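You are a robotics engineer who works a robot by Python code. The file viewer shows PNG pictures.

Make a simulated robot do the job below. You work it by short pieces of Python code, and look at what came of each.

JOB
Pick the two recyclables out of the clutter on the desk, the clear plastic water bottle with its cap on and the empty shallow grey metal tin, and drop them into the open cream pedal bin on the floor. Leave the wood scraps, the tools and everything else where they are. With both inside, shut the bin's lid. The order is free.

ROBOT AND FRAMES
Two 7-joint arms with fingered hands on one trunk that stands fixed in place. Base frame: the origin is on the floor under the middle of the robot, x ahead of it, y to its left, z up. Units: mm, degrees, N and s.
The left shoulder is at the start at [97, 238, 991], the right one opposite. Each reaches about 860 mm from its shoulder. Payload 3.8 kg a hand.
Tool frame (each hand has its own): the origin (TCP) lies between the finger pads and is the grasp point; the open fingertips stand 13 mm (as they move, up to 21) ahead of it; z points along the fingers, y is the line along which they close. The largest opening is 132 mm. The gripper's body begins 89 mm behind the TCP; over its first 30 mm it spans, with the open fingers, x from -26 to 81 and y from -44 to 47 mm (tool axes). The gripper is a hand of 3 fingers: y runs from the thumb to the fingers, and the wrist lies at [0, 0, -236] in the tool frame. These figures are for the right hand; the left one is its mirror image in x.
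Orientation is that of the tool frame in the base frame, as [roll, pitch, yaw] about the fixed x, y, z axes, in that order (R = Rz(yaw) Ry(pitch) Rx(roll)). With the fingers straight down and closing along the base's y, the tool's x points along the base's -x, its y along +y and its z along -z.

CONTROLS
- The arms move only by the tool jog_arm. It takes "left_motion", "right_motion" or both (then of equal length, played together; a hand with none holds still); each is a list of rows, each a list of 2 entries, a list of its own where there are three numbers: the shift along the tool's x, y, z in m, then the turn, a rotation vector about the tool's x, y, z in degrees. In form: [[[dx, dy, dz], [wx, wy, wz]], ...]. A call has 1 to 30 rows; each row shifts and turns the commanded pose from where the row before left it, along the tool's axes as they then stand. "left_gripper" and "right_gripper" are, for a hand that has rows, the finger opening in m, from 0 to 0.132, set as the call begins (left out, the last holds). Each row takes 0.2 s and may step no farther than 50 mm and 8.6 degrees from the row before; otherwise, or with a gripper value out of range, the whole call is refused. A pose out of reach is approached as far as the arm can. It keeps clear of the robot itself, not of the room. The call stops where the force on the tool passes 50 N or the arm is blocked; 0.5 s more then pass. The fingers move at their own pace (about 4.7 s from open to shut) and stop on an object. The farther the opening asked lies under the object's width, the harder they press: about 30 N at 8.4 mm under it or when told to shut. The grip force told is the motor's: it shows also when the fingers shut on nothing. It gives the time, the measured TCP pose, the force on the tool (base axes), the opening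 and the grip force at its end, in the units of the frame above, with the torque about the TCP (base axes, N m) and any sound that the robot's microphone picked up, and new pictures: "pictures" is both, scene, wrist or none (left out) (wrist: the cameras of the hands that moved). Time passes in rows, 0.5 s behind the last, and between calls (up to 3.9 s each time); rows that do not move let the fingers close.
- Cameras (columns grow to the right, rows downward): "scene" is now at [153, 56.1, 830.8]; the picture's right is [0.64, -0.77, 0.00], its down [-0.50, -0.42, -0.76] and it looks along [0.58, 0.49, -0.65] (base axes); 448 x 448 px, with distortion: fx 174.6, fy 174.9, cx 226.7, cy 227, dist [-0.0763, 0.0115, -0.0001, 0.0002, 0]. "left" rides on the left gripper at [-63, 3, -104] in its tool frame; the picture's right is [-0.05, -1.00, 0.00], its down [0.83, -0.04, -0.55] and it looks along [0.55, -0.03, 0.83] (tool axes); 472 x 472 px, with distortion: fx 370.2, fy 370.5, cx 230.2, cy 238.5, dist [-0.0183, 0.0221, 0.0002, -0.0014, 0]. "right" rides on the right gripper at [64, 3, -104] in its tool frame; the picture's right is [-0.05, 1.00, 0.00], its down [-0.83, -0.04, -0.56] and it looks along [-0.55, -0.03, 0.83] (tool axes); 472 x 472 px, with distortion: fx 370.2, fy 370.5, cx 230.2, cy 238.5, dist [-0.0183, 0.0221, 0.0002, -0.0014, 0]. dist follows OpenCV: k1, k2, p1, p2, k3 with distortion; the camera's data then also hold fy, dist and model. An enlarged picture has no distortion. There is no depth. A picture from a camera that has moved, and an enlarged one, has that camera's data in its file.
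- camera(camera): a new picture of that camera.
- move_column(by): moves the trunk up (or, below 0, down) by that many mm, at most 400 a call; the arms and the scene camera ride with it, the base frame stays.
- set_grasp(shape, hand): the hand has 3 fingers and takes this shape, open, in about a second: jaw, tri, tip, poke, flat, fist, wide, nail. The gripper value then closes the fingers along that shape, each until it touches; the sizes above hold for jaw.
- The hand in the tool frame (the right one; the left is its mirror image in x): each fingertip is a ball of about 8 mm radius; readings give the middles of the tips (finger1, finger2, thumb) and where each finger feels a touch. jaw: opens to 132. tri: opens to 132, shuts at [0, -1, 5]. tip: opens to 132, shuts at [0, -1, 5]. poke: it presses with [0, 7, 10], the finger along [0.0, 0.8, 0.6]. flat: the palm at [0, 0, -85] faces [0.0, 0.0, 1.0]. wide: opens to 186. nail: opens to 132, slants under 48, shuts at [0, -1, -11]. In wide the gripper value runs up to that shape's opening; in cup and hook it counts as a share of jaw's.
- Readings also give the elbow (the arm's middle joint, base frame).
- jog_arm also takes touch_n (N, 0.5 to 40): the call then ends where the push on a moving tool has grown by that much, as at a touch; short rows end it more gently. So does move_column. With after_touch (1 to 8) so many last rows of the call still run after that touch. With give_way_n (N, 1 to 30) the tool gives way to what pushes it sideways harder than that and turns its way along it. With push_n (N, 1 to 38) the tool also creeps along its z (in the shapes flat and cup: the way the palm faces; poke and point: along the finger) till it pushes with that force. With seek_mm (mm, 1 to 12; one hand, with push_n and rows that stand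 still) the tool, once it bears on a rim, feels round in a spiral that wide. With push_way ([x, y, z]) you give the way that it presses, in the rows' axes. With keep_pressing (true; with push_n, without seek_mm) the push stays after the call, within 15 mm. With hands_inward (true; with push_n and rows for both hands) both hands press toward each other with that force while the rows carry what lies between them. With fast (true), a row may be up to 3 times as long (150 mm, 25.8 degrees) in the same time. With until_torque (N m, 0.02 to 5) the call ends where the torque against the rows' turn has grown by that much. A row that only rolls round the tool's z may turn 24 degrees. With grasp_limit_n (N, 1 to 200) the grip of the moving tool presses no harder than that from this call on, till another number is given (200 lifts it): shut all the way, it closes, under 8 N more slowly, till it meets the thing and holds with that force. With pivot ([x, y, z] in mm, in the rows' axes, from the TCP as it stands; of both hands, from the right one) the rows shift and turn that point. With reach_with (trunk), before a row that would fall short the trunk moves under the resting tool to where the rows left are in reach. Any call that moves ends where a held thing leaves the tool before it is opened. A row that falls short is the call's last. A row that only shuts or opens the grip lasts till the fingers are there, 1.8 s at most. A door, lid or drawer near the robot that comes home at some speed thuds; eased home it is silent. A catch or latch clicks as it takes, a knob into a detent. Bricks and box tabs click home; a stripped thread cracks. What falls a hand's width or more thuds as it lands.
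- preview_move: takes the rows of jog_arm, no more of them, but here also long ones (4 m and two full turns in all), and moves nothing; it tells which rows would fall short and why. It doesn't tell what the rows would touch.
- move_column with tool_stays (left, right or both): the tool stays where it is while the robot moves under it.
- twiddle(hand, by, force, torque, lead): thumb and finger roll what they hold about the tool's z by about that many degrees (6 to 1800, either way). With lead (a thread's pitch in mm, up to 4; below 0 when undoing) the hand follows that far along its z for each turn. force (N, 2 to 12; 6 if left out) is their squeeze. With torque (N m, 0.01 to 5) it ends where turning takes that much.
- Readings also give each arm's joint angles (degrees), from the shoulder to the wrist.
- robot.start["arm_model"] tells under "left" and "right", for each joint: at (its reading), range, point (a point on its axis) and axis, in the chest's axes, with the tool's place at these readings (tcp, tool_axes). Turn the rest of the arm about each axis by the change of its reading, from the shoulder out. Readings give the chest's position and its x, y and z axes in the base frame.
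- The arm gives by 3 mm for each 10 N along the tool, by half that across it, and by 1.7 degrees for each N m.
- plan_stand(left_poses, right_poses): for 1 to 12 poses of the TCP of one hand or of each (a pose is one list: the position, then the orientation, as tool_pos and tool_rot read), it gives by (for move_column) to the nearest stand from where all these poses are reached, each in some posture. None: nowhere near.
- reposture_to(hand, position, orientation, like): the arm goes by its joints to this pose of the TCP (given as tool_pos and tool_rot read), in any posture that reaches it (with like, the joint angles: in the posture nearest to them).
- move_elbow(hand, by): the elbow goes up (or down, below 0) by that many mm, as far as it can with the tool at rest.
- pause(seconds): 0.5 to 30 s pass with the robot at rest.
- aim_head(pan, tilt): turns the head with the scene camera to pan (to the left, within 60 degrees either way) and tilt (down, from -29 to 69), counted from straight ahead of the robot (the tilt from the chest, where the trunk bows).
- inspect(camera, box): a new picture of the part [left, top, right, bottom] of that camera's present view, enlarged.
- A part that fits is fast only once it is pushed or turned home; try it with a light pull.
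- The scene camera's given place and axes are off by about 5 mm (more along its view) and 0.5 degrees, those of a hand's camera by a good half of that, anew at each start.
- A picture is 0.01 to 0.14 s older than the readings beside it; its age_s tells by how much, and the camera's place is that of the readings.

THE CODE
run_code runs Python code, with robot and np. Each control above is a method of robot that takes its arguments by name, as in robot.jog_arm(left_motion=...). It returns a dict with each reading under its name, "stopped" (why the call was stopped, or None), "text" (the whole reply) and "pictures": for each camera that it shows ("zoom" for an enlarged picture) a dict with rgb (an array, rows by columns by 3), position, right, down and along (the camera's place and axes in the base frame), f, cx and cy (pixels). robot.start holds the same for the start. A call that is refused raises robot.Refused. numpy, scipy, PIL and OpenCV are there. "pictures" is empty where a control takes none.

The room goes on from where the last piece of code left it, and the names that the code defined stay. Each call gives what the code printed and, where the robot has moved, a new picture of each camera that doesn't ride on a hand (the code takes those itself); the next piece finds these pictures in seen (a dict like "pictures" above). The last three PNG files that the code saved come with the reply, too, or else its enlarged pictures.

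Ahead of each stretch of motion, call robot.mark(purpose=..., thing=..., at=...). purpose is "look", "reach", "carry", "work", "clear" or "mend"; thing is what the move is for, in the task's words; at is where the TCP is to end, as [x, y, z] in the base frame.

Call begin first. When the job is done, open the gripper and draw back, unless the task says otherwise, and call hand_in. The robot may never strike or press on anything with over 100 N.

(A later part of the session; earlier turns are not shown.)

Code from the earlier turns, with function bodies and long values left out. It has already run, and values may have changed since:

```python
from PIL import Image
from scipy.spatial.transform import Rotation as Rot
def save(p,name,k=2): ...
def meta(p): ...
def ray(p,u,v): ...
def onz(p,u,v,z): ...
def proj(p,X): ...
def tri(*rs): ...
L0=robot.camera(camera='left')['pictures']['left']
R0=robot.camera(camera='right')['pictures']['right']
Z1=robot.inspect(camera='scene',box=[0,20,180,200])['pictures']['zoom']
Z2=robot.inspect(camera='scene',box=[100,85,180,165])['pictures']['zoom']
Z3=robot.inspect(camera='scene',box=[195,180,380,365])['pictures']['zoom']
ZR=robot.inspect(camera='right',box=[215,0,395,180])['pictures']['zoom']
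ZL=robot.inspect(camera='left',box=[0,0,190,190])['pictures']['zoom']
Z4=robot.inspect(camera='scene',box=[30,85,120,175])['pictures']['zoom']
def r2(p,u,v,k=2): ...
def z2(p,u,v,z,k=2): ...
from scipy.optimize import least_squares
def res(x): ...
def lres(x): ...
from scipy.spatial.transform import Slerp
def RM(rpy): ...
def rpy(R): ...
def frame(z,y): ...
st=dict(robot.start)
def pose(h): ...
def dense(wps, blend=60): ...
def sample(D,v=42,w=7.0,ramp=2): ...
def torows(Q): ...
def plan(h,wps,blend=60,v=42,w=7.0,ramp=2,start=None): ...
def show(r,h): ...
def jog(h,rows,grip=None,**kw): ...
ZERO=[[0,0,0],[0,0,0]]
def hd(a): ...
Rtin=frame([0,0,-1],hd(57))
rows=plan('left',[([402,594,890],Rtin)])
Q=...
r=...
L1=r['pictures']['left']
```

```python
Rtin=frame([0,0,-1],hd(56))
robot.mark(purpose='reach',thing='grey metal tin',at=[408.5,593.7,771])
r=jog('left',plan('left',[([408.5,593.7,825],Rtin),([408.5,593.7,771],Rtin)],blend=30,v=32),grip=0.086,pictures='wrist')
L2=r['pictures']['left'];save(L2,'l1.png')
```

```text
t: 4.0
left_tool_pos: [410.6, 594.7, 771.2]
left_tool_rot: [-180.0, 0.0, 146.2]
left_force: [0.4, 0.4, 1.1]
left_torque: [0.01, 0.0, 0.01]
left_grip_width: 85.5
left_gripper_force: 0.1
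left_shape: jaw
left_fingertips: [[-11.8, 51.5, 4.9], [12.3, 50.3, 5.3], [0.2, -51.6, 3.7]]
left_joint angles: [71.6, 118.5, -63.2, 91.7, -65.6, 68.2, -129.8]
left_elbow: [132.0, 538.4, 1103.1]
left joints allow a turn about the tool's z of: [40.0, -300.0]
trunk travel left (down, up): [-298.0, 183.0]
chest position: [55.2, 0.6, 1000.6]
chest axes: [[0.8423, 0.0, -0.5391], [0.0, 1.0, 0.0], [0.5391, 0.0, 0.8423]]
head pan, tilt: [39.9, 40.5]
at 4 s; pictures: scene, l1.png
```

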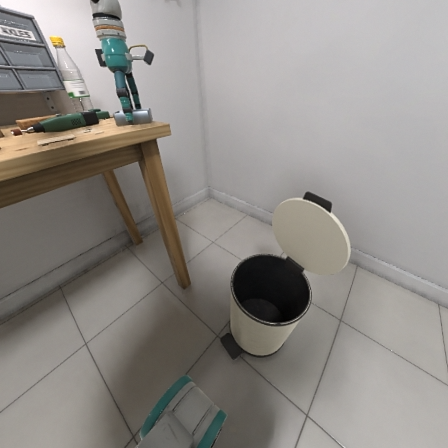

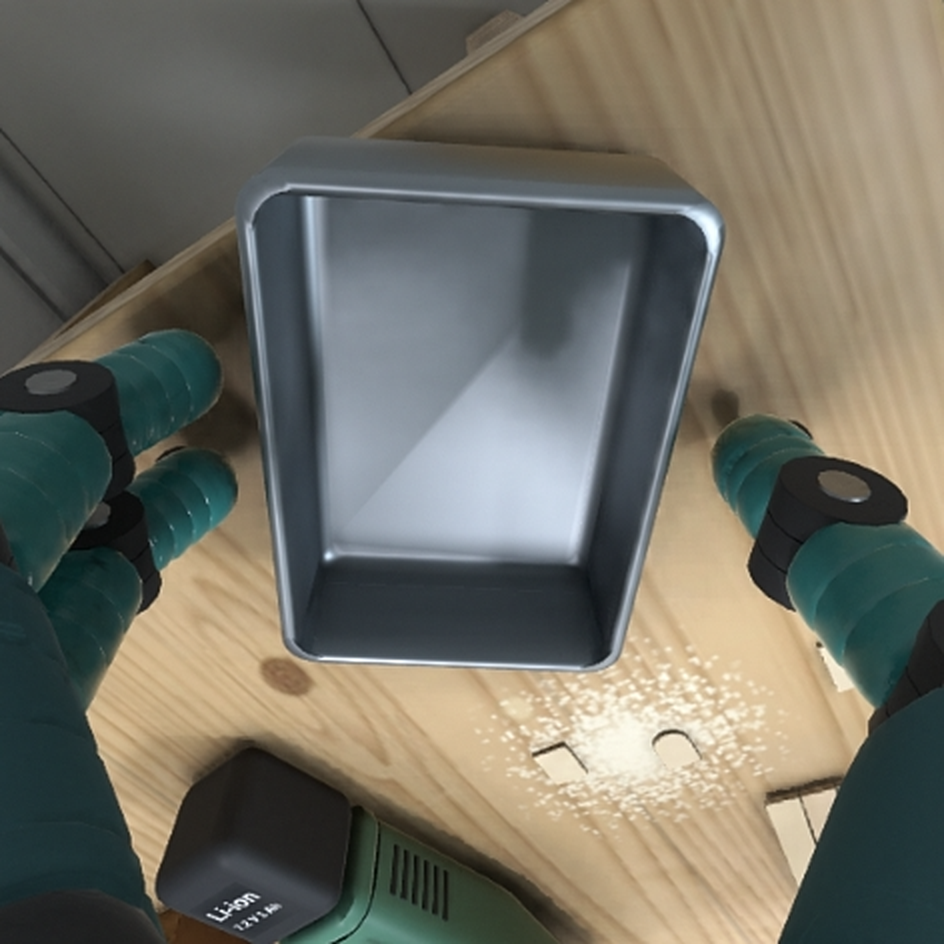

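```python
r=jog('left',[ZERO],grip=0.0,grasp_limit_n=12,pictures='wrist')
L3=r['pictures']['left'];save(L3,'l1.png')
Z=robot.inspect(camera='scene',box=[60,0,200,140])['pictures']['zoom'];save(Z,'z1.png')
```

```text
t: 5.9
left_tool_pos: [410.8, 594.7, 771.7]
left_tool_rot: [179.9, 0.0, 146.2]
left_force: [0.2, -0.1, -0.4]
left_mean force: [-0.04, 0.21, 0.1]
left_torque: [0.01, -0.02, -0.01]
left_grip_width: 59.5
left_gripper_force: 12.5
left_shape: jaw
left_fingertips: [[-11.4, 36.1, 4.9], [12.0, 36.0, 5.4], [-0.1, -41.5, 3.9]]
left_touch: [[-12.2, 30.3, 5.1], [10.9, 29.4, 4.6], [0.1, -35.2, 4.2]]
left_joint angles: [71.6, 118.5, -63.2, 91.7, -65.6, 68.3, -129.8]
left_elbow: [131.2, 539.0, 1106.3]
left joints allow a turn about the tool's z of: [40.0, -300.0]
trunk travel left (down, up): [-298.0, 183.0]
chest position: [55.2, 0.6, 1000.6]
chest axes: [[0.8422, 0.0, -0.5391], [0.0, 1.0, 0.0], [0.5391, 0.0, 0.8422]]
head pan, tilt: [39.9, 40.5]
at 6 s; pictures: scene, l1.png, z1.png
```

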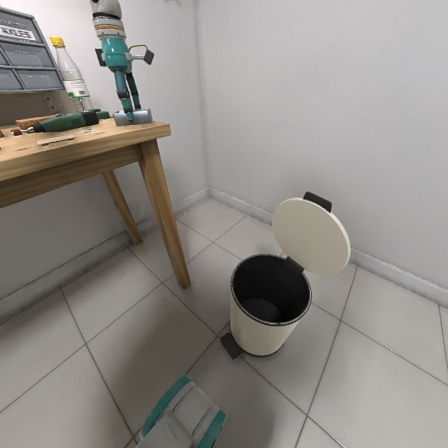

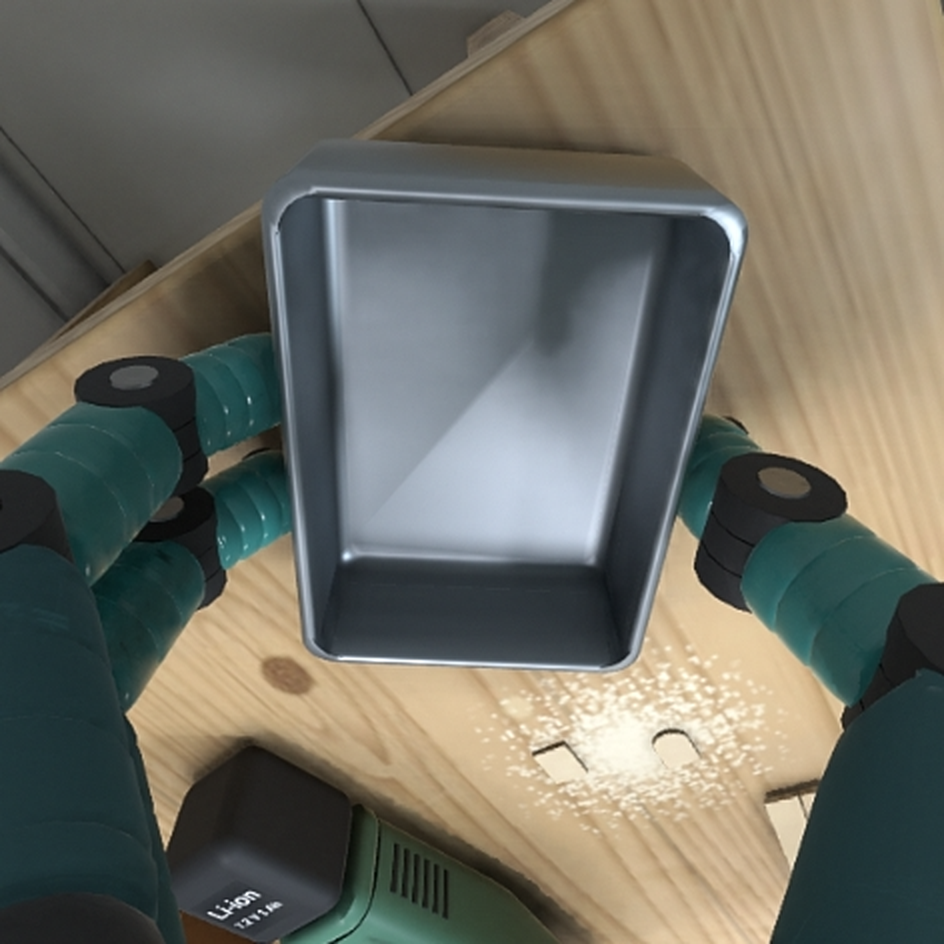

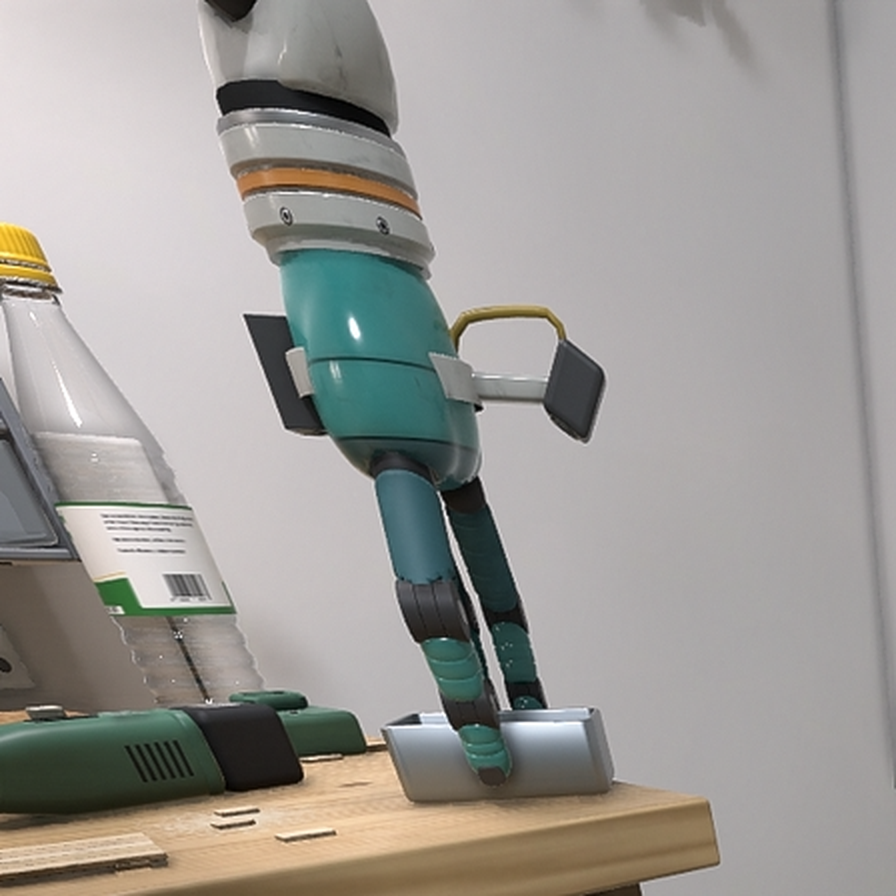

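```python
AM=robot.start['arm_model']
def fk(h,q,chest=None):
    m=AM[h];P=np.array(m['point']);A=np.array(m['axis']);d=np.array(q)-np.array(m['at'])
    R=np.eye(3);t=np.zeros(3);pts=[]
    for i in range(7):
        pts.append(R@P[i]+t)
        Ri=Rot.from_rotvec(A[i]/np.linalg.norm(A[i])*d[i],degrees=True).as_matrix()
        t=t+R@(P[i]-Ri@P[i]);R=R@Ri
    pts.append(R@np.array(m['tcp'])+t)
    c,C=chest or (np.array(st['chest position']),np.array(st['chest axes']).T)
    return np.array(pts)@C.T+c, Rot.from_matrix(C@R@np.array(m['tool_axes']).T)
pts,R=fk('left',st['left_joint angles']);print(pts,rpy(R))
print([round(float(np.linalg.norm(pts[i]-pts[j]))) for i,j in[(1,3),(3,5),(5,7)]])
def ik(h,p,R,q0,wt=0.02):
    lo,hi=np.array(AM[h]['range']).T;q0=np.clip(q0,lo+.01,hi-.01)
    def e(q):
        P,RR=fk(h,q);return np.r_[P[7]-p,(RR.inv()*R).as_rotvec()*300,(q-q0)*wt]
    s=least_squares(e,q0,bounds=(lo,hi));return s.x,np.linalg.norm(s.fun[:6])
p0,R0_=pose('left')
Rdrop=frame([0,0,-1],hd(56))
wp=[([410,590,835],R0_),([440,200,835],Rdrop),([458,150,620],Rdrop),([460,148,305],Rdrop)]
Q=sample(dense([pose('left')]+wp,[40,170,80]),v=44)
q=np.array(st['left_joint angles'])
for p,R in Q:
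    q,e=ik('left',p,R,q);P,_=fk('left',q);print(p,q,round(e,1),P[3])
rows=torows(Q);print(len(rows));print(robot.preview_move(left_motion=rows)['text'])
```

```text
[[  72.   174.5  989.8]
 [  95.5  239.3  990.6]
 [  98.6  328.2 1028.7]
 [ 133.1  539.1 1107.1]
 [ 222.7  575.4 1083.1]
 [ 409.7  594.7 1008.2]
 [ 409.7  594.7  953.2]
 [ 409.6  594.6  771.9]] [-179.9506232404785, -0.018951066870918905, 146.09130886212094]
[324, 299, 236]
[410.8 594.7 771.7] [  71.6  118.4  -63.1   91.6  -65.8   68.3 -129.5] 0.0 [ 133.6  539.3 1106.5]
[410.6 593.6 785.9] [  72.3  119.3  -62.    91.7  -65.5   70.3 -129.5] 0.0 [ 130.1  538.  1110.8]
[410.5 588.7 813.7] [  73.7  120.9  -59.4   92.1  -65.    74.3 -128.9] 0.0 [ 123.9  535.6 1118.1]
[412.7 554.4 834.9] [  75.1  122.   -55.3   97.6  -65.8   77.3 -122.6] 0.0 [ 118.9  533.4 1124.2]
[416.  511.9 835. ] [  75.7  121.2  -52.2  104.4  -67.5   77.9 -114.1] 0.0 [ 122.   534.  1122.5]
[419.3 469.3 835. ] [  76.7  118.9  -48.8  110.2  -69.5   79.5 -105.4] 0.0 [ 131.   536.2 1115.1]
[422.6 426.8 835. ] [ 78.4 114.8 -45.5 115.  -71.8  82.4 -96.2] 0.0 [ 147.1  539.4 1101.4]
[425.8 384.3 835. ] [ 81.1 108.9 -43.  118.8 -74.2  86.5 -86.8] 0.0 [ 171.3  541.  1081.5]
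[429.2 341.7 834.2] [ 85.  101.5 -42.2 121.7 -76.7  91.  -77.4] 0.0 [ 203.4  537.5 1058.4]
[432.7 299.5 829.3] [ 89.   93.5 -43.2 123.5 -79.2  94.7 -68.7] 0.0 [ 240.1  526.3 1035.8]
[436.6 258.5 818.3] [ 92.2  85.4 -45.5 124.4 -82.3  97.  -61. ] 0.0 [ 276.6  508.  1014.7]
[440.8 221.1 798.5] [ 93.7  77.8 -48.6 124.2 -86.3  97.6 -55. ] 0.0 [307.7 485.7 993.6]
[445. 192. 768.] [ 93.2  71.5 -52.1 123.2 -91.6  96.6 -51.4] 0.0 [328.5 465.3 970.8]
[448.9 175.4 729.1] [ 90.8  67.1 -55.5 121.4 -97.5  94.2 -50.3] 0.0 [337.2 452.3 947.3]
[452.3 165.8 687.7] [  87.9   63.8  -58.7  118.8 -103.2   91.2  -50.6] 0.0 [339.7 442.9 924.4]
[455.2 158.  645.8] [  85.1   60.5  -61.7  115.4 -108.4   88.   -51.3] 0.0 [340.  433.3 901.9]
[457.1 152.7 603.5] [  82.4   57.4  -64.4  111.2 -113.1   84.5  -52.4] 0.0 [338.1 424.1 880.2]
[458.3 149.9 561. ] [  79.7   54.4  -66.9  106.3 -117.2   80.6  -53.9] 0.0 [334.2 414.9 859.4]
[458.6 149.4 518.3] [  77.2   51.3  -69.   100.7 -120.7   76.4  -55.8] 0.0 [329.1 405.2 839.4]
[458.9 149.1 475.7] [  74.9   47.9  -70.9   94.  -123.4   71.9  -57.9] 0.0 [323.7 393.1 819.8]
[459.2 148.8 433. ] [  72.9   44.   -72.4   86.2 -125.4   67.2  -60.5] 0.0 [318.1 377.6 800.4]
[459.5 148.5 390.3] [  71.2   39.4  -73.7   76.9 -126.5   62.1  -63.8] 0.0 [312.2 357.9 781.2]
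[459.7 148.3 347.7] [  69.8   33.9  -74.6   65.6 -126.5   56.6  -68.3] 0.0 [305.6 332.2 762.4]
[459.9 148.1 319.2] [  69.    29.4  -74.8   56.2 -125.5   52.5  -72.5] 0.0 [300.6 309.9 750.2]
[460. 148. 305.] [  68.7   26.7  -74.7   50.7 -124.6   50.3  -75.2] 0.0 [297.8 296.2 744.3]
24
every row is in reach
left fingertips at the last pose, as now bent (base frame): [[487.0, 171.0, 300.0], [467.0, 184.0, 300.0], [434.0, 114.0, 301.0]]
at 6 s; pictures: scene
```

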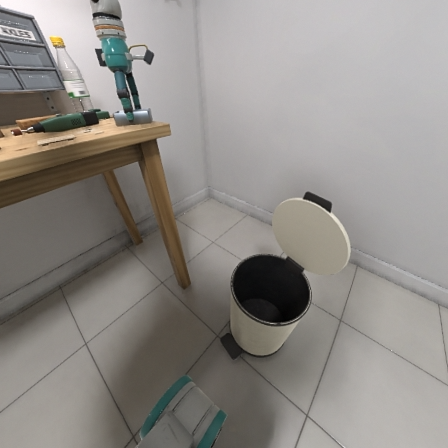

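```python
wp=[([410,590,828],R0_),([422,410,828],Rdrop),([452,155,640],Rdrop),([459,149,310],Rdrop)]
rows=plan('left',wp,[35,90,130],v=44)
pv=robot.preview_move(left_motion=rows)['text'];print(len(rows),pv)
if pv.startswith('every'):
    robot.mark(purpose='carry',thing='grey metal tin',at=[459,149,310])
    r=jog('left',rows,pictures='wrist')
    L4=r['pictures']['left'];save(L4,'l1.png')
    Z=robot.inspect(camera='scene',box=[195,160,400,365])['pictures']['zoom'];save(Z,'z1.png')
```

```text
22 every row is in reach
left fingertips at the last pose, as now bent (base frame): [[486.0, 172.0, 305.0], [466.0, 186.0, 305.0], [433.0, 115.0, 306.0]]
t: 10.8
left_tool_pos: [454.9, 149.0, 309.2]
left_tool_rot: [-179.8, -0.2, 146.1]
left_force: [0.0, -0.4, 0.6]
left_torque: [0.0, 0.01, 0.01]
left_grip_width: 59.8
left_gripper_force: 11.5
left_shape: jaw
left_fingertips: [[-11.4, 36.1, 4.9], [12.0, 36.0, 5.4], [-0.1, -41.5, 3.9]]
left_touch: [[-11.9, 30.1, 4.8], [11.9, 30.6, 5.9], [0.1, -35.8, 3.9]]
left_joint angles: [67.8, 27.9, -73.5, 53.3, -125.9, 51.6, -74.4]
left_elbow: [296.0, 304.8, 741.7]
left joints allow a turn about the tool's z of: [100.0, -270.0]
trunk travel left (down, up): [-298.0, 183.0]
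chest position: [54.7, -0.4, 1001.4]
chest axes: [[0.8426, 0.0, -0.5385], [0.0, 1.0, 0.0], [0.5385, 0.0, 0.8426]]
head pan, tilt: [39.9, 40.5]
at 11 s; pictures: scene, l1.png, z1.png
```

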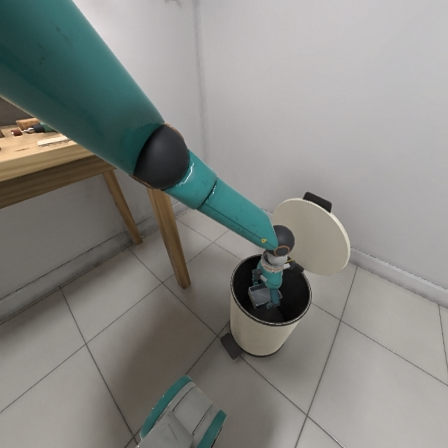

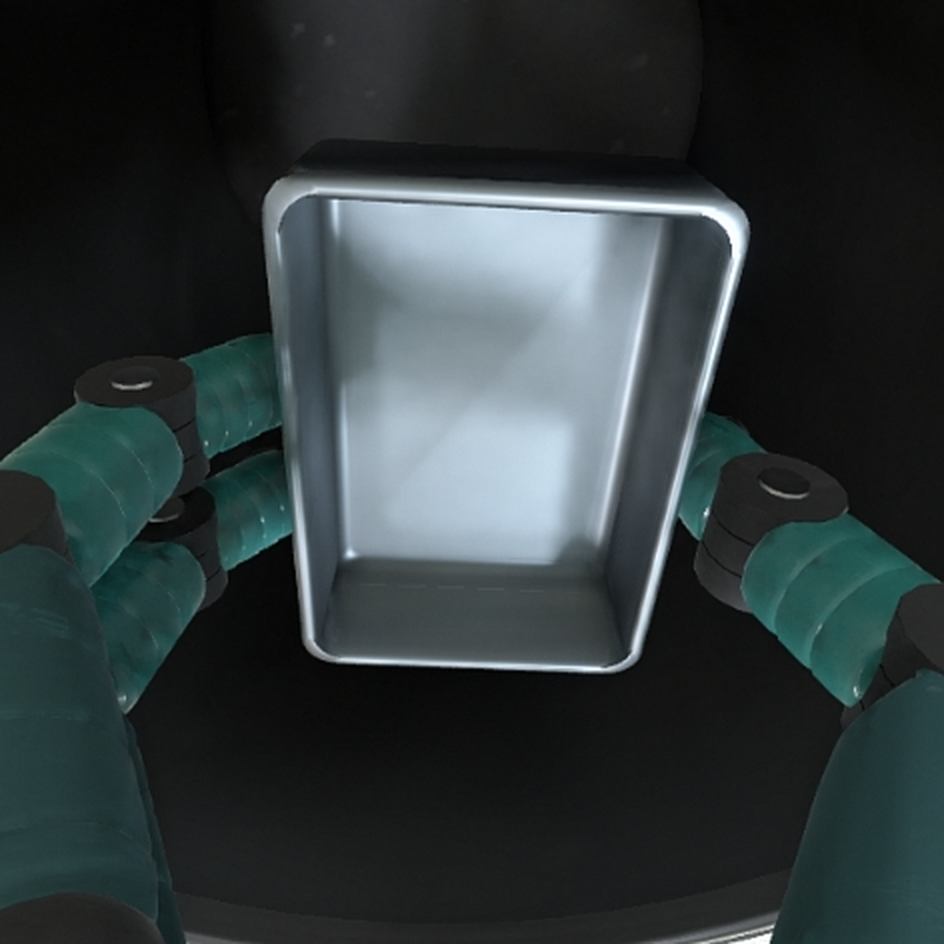

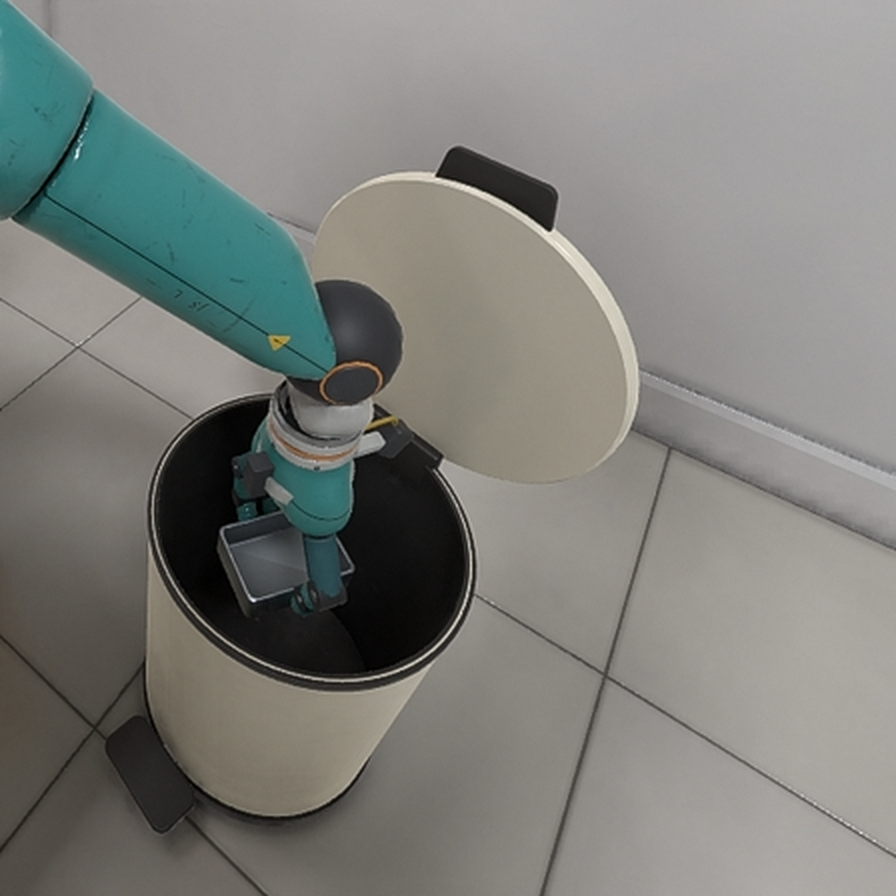

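```python
robot.mark(purpose='clear',thing='grey metal tin',at=[455,149,309])
r=jog('left',[ZERO],grip=0.085,pictures='wrist')
L5=r['pictures']['left'];save(L5,'l1.png')
```

```text
t: 12.2
left_tool_pos: [455.7, 148.9, 309.9]
left_tool_rot: [180.0, -0.3, 146.1]
left_force: [0.7, 0.3, 0.5]
left_mean force: [0.16, 0.17, -0.1]
left_torque: [0.0, 0.02, 0.01]
left_grip_width: 84.2
left_gripper_force: 0.1
left_shape: jaw
left_fingertips: [[-12.3, 50.8, 5.8], [11.0, 50.2, 5.6], [0.1, -51.4, 4.1]]
left_joint angles: [67.8, 28.1, -73.6, 53.7, -126.1, 51.7, -74.0]
left_elbow: [295.0, 301.5, 742.5]
left joints allow a turn about the tool's z of: [100.0, -270.0]
trunk travel left (down, up): [-298.0, 183.0]
chest position: [54.7, -0.4, 1001.4]
chest axes: [[0.8426, 0.0, -0.5385], [0.0, 1.0, 0.0], [0.5385, 0.0, 0.8426]]
head pan, tilt: [39.9, 40.5]
heard: thud
at 12 s; pictures: scene, l1.png
```

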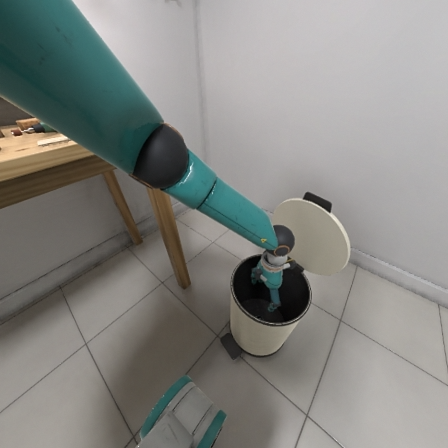

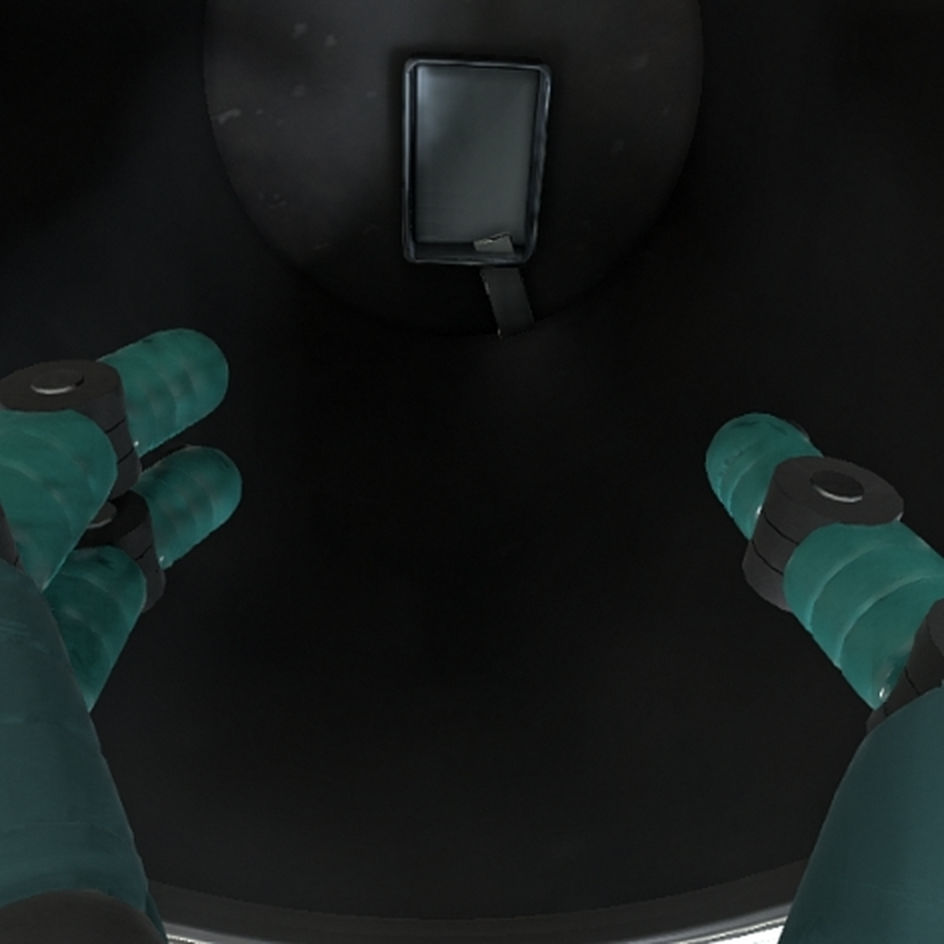

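```python
Z=robot.inspect(camera='left',box=[170,20,330,180])['pictures']['zoom']
Image.fromarray((255*(Z['rgb']/255.)**0.55).astype('uint8')).resize((944,944)).save('z1.png')
print('strip',z2(L5,495,240,25),z2(L5,518,332,25),'pedal',z2(Z3,165,768,25))
def side(a,p):
    z=hd(a)*np.cos(np.radians(p))+np.array([0,0,-np.sin(np.radians(p))]);return frame(z,hd(a+90))
def sim(h,Q,q=None,every=1):
    q=np.array(st[h+'_joint angles']) if q is None else q
    for i,(p,R) in enumerate(Q):
        q,e=ik(h,p,R,q);P,_=fk(h,q)
        if i%every==0 or i==len(Q)-1: print(p,q,round(e,1),'elb',P[3])
    return q
B=np.array([365,880,865.])
for a,pt in[(70,40),(80,45)]:
    Rb=side(a,pt);pre=B-Rb.apply([0,0,170])
    wp=[([450,155,470],pose('left')[1]),([420,240,790],side(10,80)),([370,480,960],side(50,60)),(pre,Rb)]
    Q=sample(dense([pose('left')]+wp+[(B,Rb)],[80,150,150,10]),v=44)
    print(a,pt,len(Q));sim('left',Q,every=2)
    print(robot.preview_move(left_motion=torows(Q)[:30])['text'])
```

```text
strip [402.8 158.1  25. ] [351.7 172.2  25. ] pedal [319.  175.2  25. ]
70 40 31
[455.7 148.9 309.9] [  67.9   27.8  -73.6   53.3 -126.    51.8  -74.2] 0.0 elb [295.1 302.4 745. ]
[454.1 150.6 353.5] [  68.7   35.1  -73.2   68.2 -127.6   58.2  -67.6] 0.0 elb [301.3 339.  763. ]
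[450.6 155.6 440.6] [  71.1   45.8  -70.6   89.6 -126.6   68.8  -58.9] 0.0 elb [310.  388.  801.1]
[444.6 170.3 526.4] [  72.7   55.5  -65.5  106.8 -123.6   77.2  -47.3] 0.0 elb [308.7 429.1 840.3]
[436.8 192.3 610.5] [  74.    64.9  -58.6  121.  -118.6   83.8  -32.8] 0.0 elb [299.7 464.5 882.7]
[428.5 217.3 693.7] [  76.9   74.3  -50.5  131.3 -110.1   89.1  -19.4] 0.0 elb [287.4 492.2 932.1]
[417.9 257.2 770.4] [ 79.8  86.5 -42.  138.2 -99.6  91.3  -8.8] 0.0 elb [256.3 519.5 992.9]
[405.1 312.8 836.3] [ 81.5 103.7 -35.6 141.1 -89.6  88.2  -4. ] 0.0 elb [ 191.7  538.4 1066.9]
[390.7 380.7 889. ] [ 85.4 123.9 -38.5 140.6 -83.2  80.8  -6.1] 0.0 elb [ 102.   528.5 1135.6]
[375.5 456.5 929.4] [ 89.8 138.2 -45.8 137.1 -82.9  76.8 -10.6] 0.0 elb [  31.4  504.8 1164. ]
[360. 538. 956.] [ 91.7 146.6 -53.9 131.6 -87.6  72.8 -14.5] 0.0 elb [  -9.7  485.2 1172.5]
[344.5 623.1 967.4] [103.8 147.  -67.3 125.1 -99.6  75.3 -17.8] 0.0 elb [ -27.6  498.1 1138.2]
[329.2 708.9 971.8] [ 110.1  147.   -77.4  116.1 -110.3   71.9  -20.5] 0.0 elb [ -32.9  505.6 1117. ]
[330.7 785.7 949.2] [ 110.   143.1  -86.5  104.3 -116.7   61.9  -20.3] 0.0 elb [ -13.2  516.6 1111.6]
[353.6 848.6 893.1] [ 110.1  133.7  -98.2   88.8 -117.6   48.9  -20.6] 0.0 elb [  34.9  535.6 1100.5]
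[365. 880. 865.] [ 109.9  127.7 -104.5   78.9 -114.9   41.6  -21.6] 0.0 elb [  66.7  543.2 1093.1]
every row is in reach
left fingertips at the last pose, as now bent (base frame): [[325.0, 910.0, 869.0], [320.0, 896.0, 850.0], [417.0, 867.0, 860.0]]
80 45 31
[455.7 148.9 309.9] [  67.9   27.8  -73.6   53.3 -126.    51.8  -74.2] 0.0 elb [295.1 302.4 745. ]
[454.1 150.6 353.6] [  68.7   35.1  -73.2   68.2 -127.6   58.3  -67.6] 0.0 elb [301.3 339.  763. ]
[450.6 155.7 440.8] [  71.1   45.8  -70.6   89.6 -126.6   68.9  -58.9] 0.0 elb [310.  388.2 801.2]
[444.6 170.4 526.7] [  72.7   55.5  -65.5  106.9 -123.6   77.2  -47.2] 0.0 elb [308.6 429.2 840.5]
[436.8 192.5 611. ] [  74.1   65.   -58.5  121.  -118.6   83.9  -32.7] 0.0 elb [299.7 464.7 883. ]
[428.4 217.6 694.3] [  76.9   74.4  -50.5  131.4 -110.    89.1  -19.3] 0.0 elb [287.2 492.4 932.5]
[417.8 257.7 771.1] [ 79.8  86.6 -41.9 138.3 -99.5  91.3  -8.7] 0.0 elb [255.8 519.7 993.6]
[404.9 313.5 837. ] [ 81.5 103.9 -35.5 141.2 -89.5  88.1  -4. ] 0.0 elb [ 190.7  538.4 1067.8]
[390.6 381.7 889.6] [ 85.5 124.  -38.5 140.5 -83.1  80.8  -6.1] 0.0 elb [ 101.1  528.2 1136.1]
[377.2 457.7 930.7] [ 89.4 137.5 -45.2 136.2 -82.6  77.7 -10.1] 0.0 elb [  35.2  506.  1163.5]
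[365.7 539.5 958.8] [ 90.  144.2 -51.5 129.  -86.5  75.7 -12.6] 0.0 elb [   4.   490.3 1173.1]
[356.7 625.3 973. ] [ 88.2 145.6 -57.6 119.5 -92.6  72.9 -13.4] 0.0 elb [   1.   486.5 1176.7]
[348.7 712.  980.8] [ 85.5 142.9 -62.5 107.3 -98.5  70.1 -13. ] 0.0 elb [  16.9  493.7 1174.4]
[348.9 788.6 957.8] [  83.4  136.9  -69.    94.5 -102.8   63.6  -13.1] 0.0 elb [  45.6  510.1 1160.3]
[359.6 849.5 895.9] [  81.9  128.   -78.2   81.2 -103.1   52.3  -15.4] 0.0 elb [  84.5  529.7 1132.2]
[365. 880. 865.] [  81.1  122.3  -82.4   72.3 -100.8   46.7  -18.3] 0.0 elb [ 108.7  538.4 1112.4]
every row is in reach
left fingertips at the last pose, as now bent (base frame): [[320.0, 903.0, 868.0], [317.0, 886.0, 851.0], [418.0, 876.0, 860.0]]
at 12 s; pictures: scene, z1.png
```

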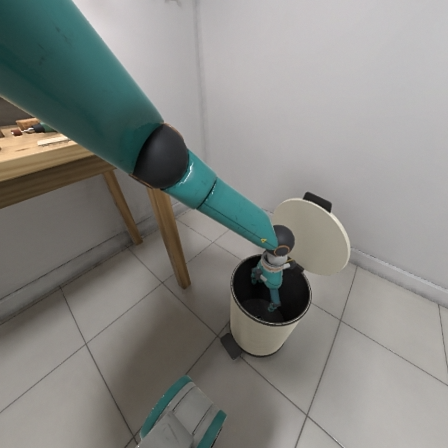

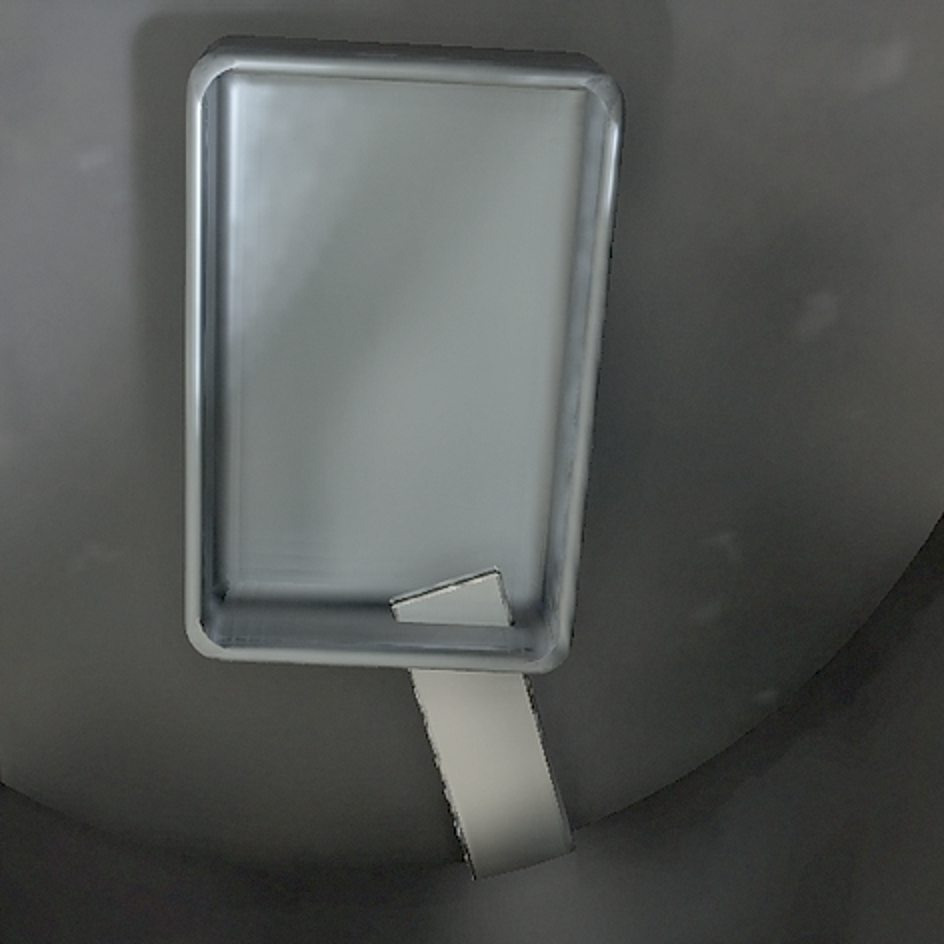

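```python
Rb=side(78,40)
wp=[([452,154,560],pose('left')[1]),([440,250,800],side(5,86)),([400,500,950],side(48,66)),([338,730,968],Rb)]
Q=sample(dense([pose('left')]+wp,[100,130,130]),v=44)
sim('left',Q,every=3)
rows=torows(Q);pv=robot.preview_move(left_motion=rows)['text'];print(len(rows),pv)
if pv.startswith('every'):
    robot.mark(purpose='reach',thing='clear plastic water bottle',at=[365,880,865])
    r=jog('left',rows,grip=0.11,pictures='wrist')
    L6=r['pictures']['left'];save(L6,'l1.png')
```

```text
[455.7 148.9 309.9] [  67.9   27.8  -73.6   53.3 -126.    51.8  -74.2] 0.0 elb [295.1 302.4 745. ]
[454.4 150.7 396.6] [  70.1   40.3  -72.1   79.1 -127.3   63.8  -63.5] 0.0 elb [307.6 363.2 781.5]
[452.1 157.3 526.3] [  75.5   53.   -66.9  103.3 -121.    77.9  -54.2] 0.0 elb [321.3 414.1 840.4]
[447.4 190.6 651.5] [  80.    66.1  -57.   119.7 -109.3   87.6  -38.8] 0.0 elb [314.6 461.1 906.4]
[439.4 249.7 766.5] [ 84.   82.6 -45.5 128.6 -94.3  92.2 -22.7] 0.0 elb [276.1 507.3 985.4]
[425.4 340.9 853.8] [ 84.6 106.  -38.5 131.1 -83.1  88.4 -16.6] 0.0 elb [ 183.   538.5 1076.8]
[406.7 451.5 916. ] [ 87.4 129.  -44.6 127.9 -79.9  80.3 -18.1] 0.0 elb [  77.2  522.5 1146. ]
[380.7 569.5 952.5] [ 87.9 141.2 -53.5 122.6 -87.9  74.7 -15.8] 0.0 elb [  21.   497.8 1170.3]
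[348.8 689.9 964.9] [  85.   144.9  -64.   115.8 -104.1   67.7   -5.8] 0.0 elb [   9.3  488.  1178.8]
[338. 730. 968.] [  83.8  144.2  -67.3  112.2 -109.9   66.    -1.2] 0.0 elb [  13.9  490.  1178.2]
26 every row is in reach
left fingertips at the last pose, as now bent (base frame): [[293.0, 754.0, 972.0], [290.0, 739.0, 954.0], [390.0, 725.0, 964.0]]
t: 17.9
left_tool_pos: [339.9, 733.4, 967.9]
left_tool_rot: [-179.9, 49.9, -102.1]
left_force: [0.1, 0.3, 0.1]
left_torque: [0.01, 0.03, -0.01]
left_grip_width: 108.9
left_gripper_force: 0.0
left_shape: jaw
left_fingertips: [[-12.5, 63.1, 4.9], [11.8, 62.7, 5.6], [0.3, -63.7, 4.8]]
left_joint angles: [89.2, 142.9, -69.6, 111.6, -111.6, 68.5, -3.0]
left_elbow: [10.7, 499.9, 1162.8]
left joints allow a turn about the tool's z of: [170.0, -180.0]
trunk travel left (down, up): [-298.0, 183.0]
chest position: [54.8, -0.4, 1001.0]
chest axes: [[0.8424, 0.0, -0.5389], [0.0, 1.0, 0.0], [0.5389, 0.0, 0.8424]]
head pan, tilt: [39.9, 40.5]
at 18 s; pictures: scene, l1.png
```

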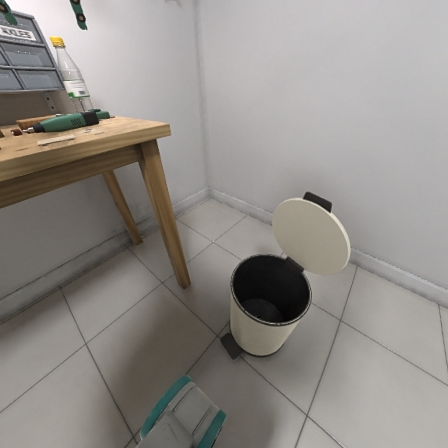

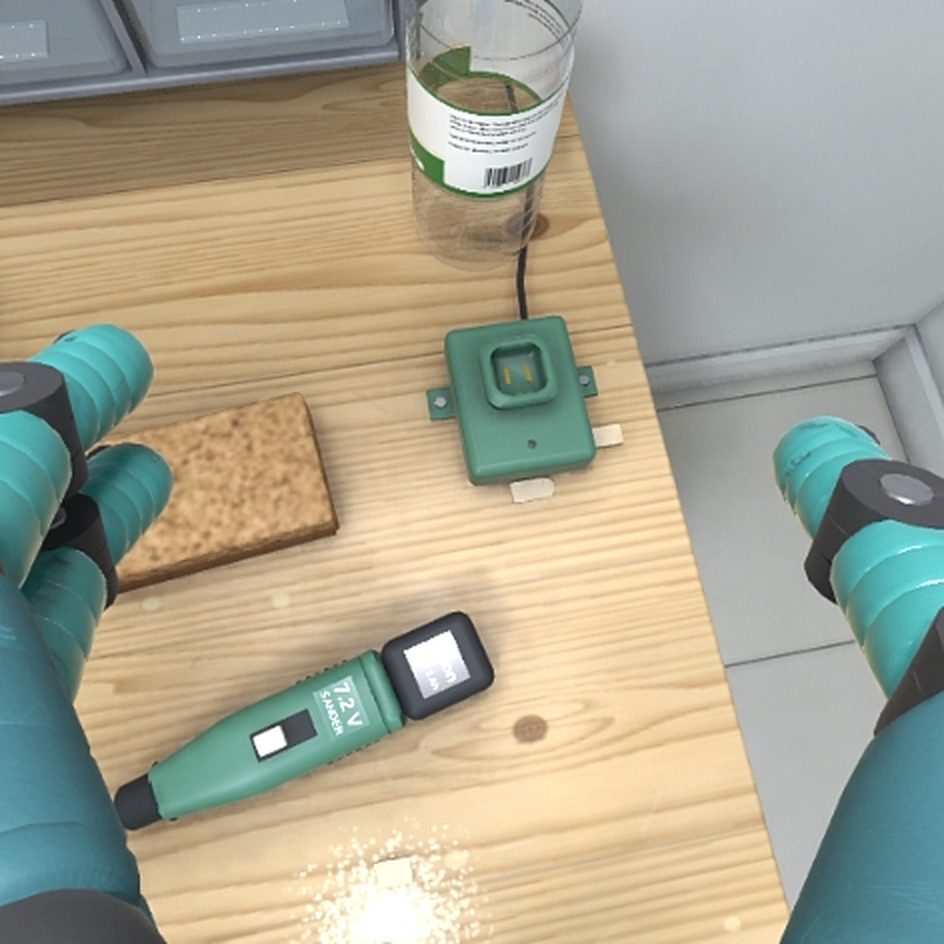

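```python
ZB=robot.inspect(camera='left',box=[160,0,320,160])['pictures']['zoom'];save(ZB,'z1.png')
ZS=robot.inspect(camera='scene',box=[20,25,125,130])['pictures']['zoom'];save(ZS,'z2.png')
print('barcode',tri(r2(L6,508,174),r2(Z4,512,126)))
print('drawer corner',tri(r2(L6,403,60),r2(Z4,350,85)))
print('base front',z2(L6,478,268,750))
for zz in (812,816):
    P=np.array([z2(L6,*uv,zz) for uv in[(412,160),(425,178),(450,192),(480,197),(510,194),(535,180),(547,165)]])
    f=least_squares(lambda x:np.hypot(P[:,0]-x[0],P[:,1]-x[1])-x[2],[380,930,32]);print(zz,f.x,f.fun)
```

```text
barcode (array([387.5, 889.9, 828.2]), [6.7, 6.7])
drawer corner (array([353.6, 942.1, 839.5]), [6.2, 6.2])
base front [387.8 894.5 750. ]
812 [390.1 923.4  33.3] [-0.3  0.4  0.  -0.5  0.2  0.1 -0.1]
816 [389.2 920.   32.9] [-0.3  0.4  0.  -0.5  0.2  0.1 -0.1]
at 18 s; pictures: z1.png, z2.png
```

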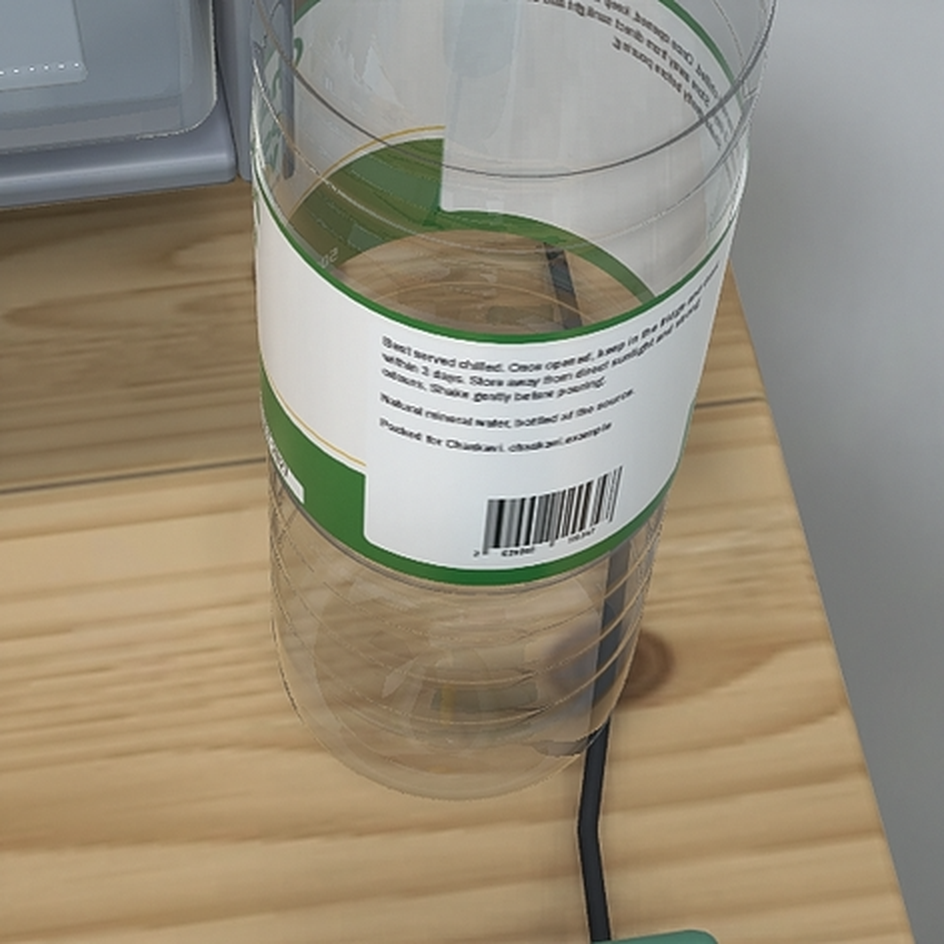

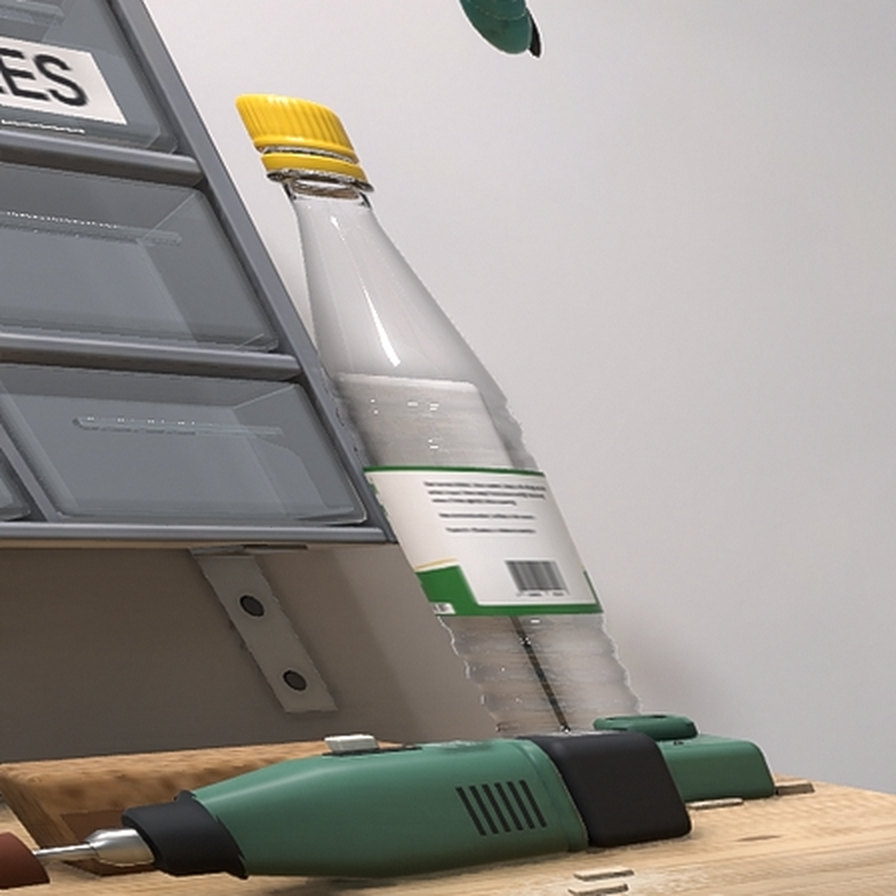

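```python
cams={'S':[Z1,Z2,Z3,Z4,ZS],'L':[L0,ZL,L1,L2,L5,L6,ZB],'R':[R0,ZR]}
def kind(p):
    for k,v in cams.items():
        if any(p is x for x in v): return k
obs={
'raft1':[(Z4,482,533),(ZL,546,602)],'raft2':[(Z4,109,579),(ZL,551,866)],
'raft3':[(Z4,103,541),(ZL,344,838),(L1,689,627)],'raft4':[(Z4,444,500),(ZL,321,570),(L1,651,525)],
'chip':[(Z4,655,507),(ZL,484,410),(L1,714,417)],
'knot':[(L1,325,412),(L2,287,676),(L6,530,729),(Z2,118,438),(Z4,768,427)],
'knot2':[(L1,779,634),(L0,205,382),(Z1,122,636)],
'switch':[(L1,426,661),(L6,270,742),(Z4,296,311)],
'barcode':[(ZS,535,577),(ZB,555,511)],
'lab':[(ZS,441,569),(ZB,364,473)],
'f1':[(Z3,107,717),(L0,571,33)],'f2':[(Z3,680,656),(R0,366,247)],
'tab1':[(Z3,489,95),(ZR,688,718)],'tab2':[(Z3,617,157),(ZR,402,664)],
'sp1':[(L5,300,29),(ZR,469,234)],'sp2':[(L5,329,40),(ZR,451,209)],
'tinA':[(L1,527,358),(L2,614,665),(Z2,176,334)],
'cork':[(L1,222,655),(L6,335,530)],
}
def corr(p,x):
    M=np.stack([p['right'],p['down'],p['along']],1)
    M2=M@Rot.from_rotvec(x[3:6],degrees=True).as_matrix()
    q=dict(p);q['position']=p['position']+M@x[:3];q['right'],q['down'],q['along']=M2.T;return q
names=list(obs);X0=np.array([tri(*[r2(*o) for o in obs[n]])[0] for n in names])
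ix={'S':0,'L':6,'R':12}
def bres(x):
    out=list(x[0:6]/[5,5,8,.5,.5,.5])+list(x[6:12]/[3,3,4,.3,.3,.3])+list(x[12:18]/[3,3,4,.3,.3,.3])
    X=x[18:].reshape(-1,3)
    for n,P in zip(names,X):
        for p,u,v in obs[n]:
            i=ix[kind(p)];q=proj(corr(p,x[i:i+6]),P)[0]*2+.5
            out+=list((q-[u,v])/(2*p['f']*0.003))
        if n in('f1','f2'): out.append(P[2]/0.5)
    return np.array(out)
ba=least_squares(bres,np.r_[np.zeros(18),X0.ravel()],loss='soft_l1')
np.set_printoptions(precision=2,suppress=True)
print(ba.x[:18].reshape(3,6),ba.cost,np.abs(ba.fun).max())
np.set_printoptions(precision=1,suppress=True)
for n,P in zip(names,ba.x[18:].reshape(-1,3)):print(n,P)
def C(p,k=None): i=ix[k or kind(p)];return corr(p,ba.x[i:i+6])
def ony(p,u,v,y): o,r=r2(p,u,v);return o+r*(y-o[1])/r[1]
print('scene heights',[(n,ony(C(ZS),u,v,y)) for n,u,v,y in[('label bottom',520,614,890),('label top',455,468,890),('cap top',283,97,908),('shoulder',420,378,890),('drawer bot',390,541,942),('drawer bot',100,545,942)]])
zb=ony(C(ZS),520,614,890)[2];zt=ony(C(ZS),455,468,890)[2];zd=ony(C(ZS),390,541,942)[2]
for zz,pp in((zb,[(275,475),(310,527),(370,567),(440,585),(500,586),(570,573),(630,541),(668,495)]),(zt,[(262,175),(300,243),(360,295),(430,323),(500,328),(580,322),(650,297),(715,240)])):
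    P=np.array([z2(C(ZB),*uv,zz) for uv in pp])
    f=least_squares(lambda x:np.hypot(P[:,0]-x[0],P[:,1]-x[1])-x[2],[380,930,32]);print(zz,f.x,f.fun)
print('drawer front',[z2(C(ZB),*uv,zd) for uv in[(0,210),(240,181)]],z2(C(L6),0,107,zd))
```

```text
[[ 0.99 -0.08  8.32  0.31  0.38  0.48]
 [-2.01 -4.08 -4.22 -0.07  0.11  0.04]
 [-2.32  0.57  0.79 -0.16 -0.33 -0.13]] 12.316223447034098 3.080743388577354
raft1 [250.1 534.9 752.2]
raft2 [184.9 541.8 752.7]
raft3 [190.6 591.7 752.7]
raft4 [255.4 584.6 752.7]
chip [290.4 544.  750.8]
knot [367.3 673.1 748.9]
knot2 [159.6 556.7 748.9]
switch [264.6 689.7 786.8]
barcode [395.1 895.9 827.2]
lab [368.  903.7 830.5]
f1 [330.3 251.1  -0. ]
f2 [ 729.8 -153.9    0. ]
tab1 [584.5 153.4 593. ]
tab2 [567.   79.1 592. ]
sp1 [534.  180.8  50.8]
sp2 [524.9 175.1  34.8]
tinA [360.9 590.5 778.5]
cork [299.5 770.9 774.3]
scene heights [('label bottom', array([381.4, 890. , 814.5])), ('label top', array([382.4, 890. , 862.4])), ('cap top', array([387.2, 908. , 965.8])), ('shoulder', array([384.7, 890. , 889.6])), ('drawer bot', array([359.3, 942. , 839.5])), ('drawer bot', array([264.5, 942. , 837.2]))]
814.4662555096305 [390.  926.7  33.3] [-0.4  0.4  0.4 -0.2 -0.4 -0.   0.3 -0. ]
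862.4482467077515 [390.4 927.8  32.2] [-0.2  0.   0.5  0.3 -0.5 -0.3  0.1  0.2]
drawer front [array([324.6, 946.8, 839.5]), array([358.6, 947.1, 839.5])] [198.3 946.6 839.5]
at 18 s; pictures: none, as the robot has not moved
```

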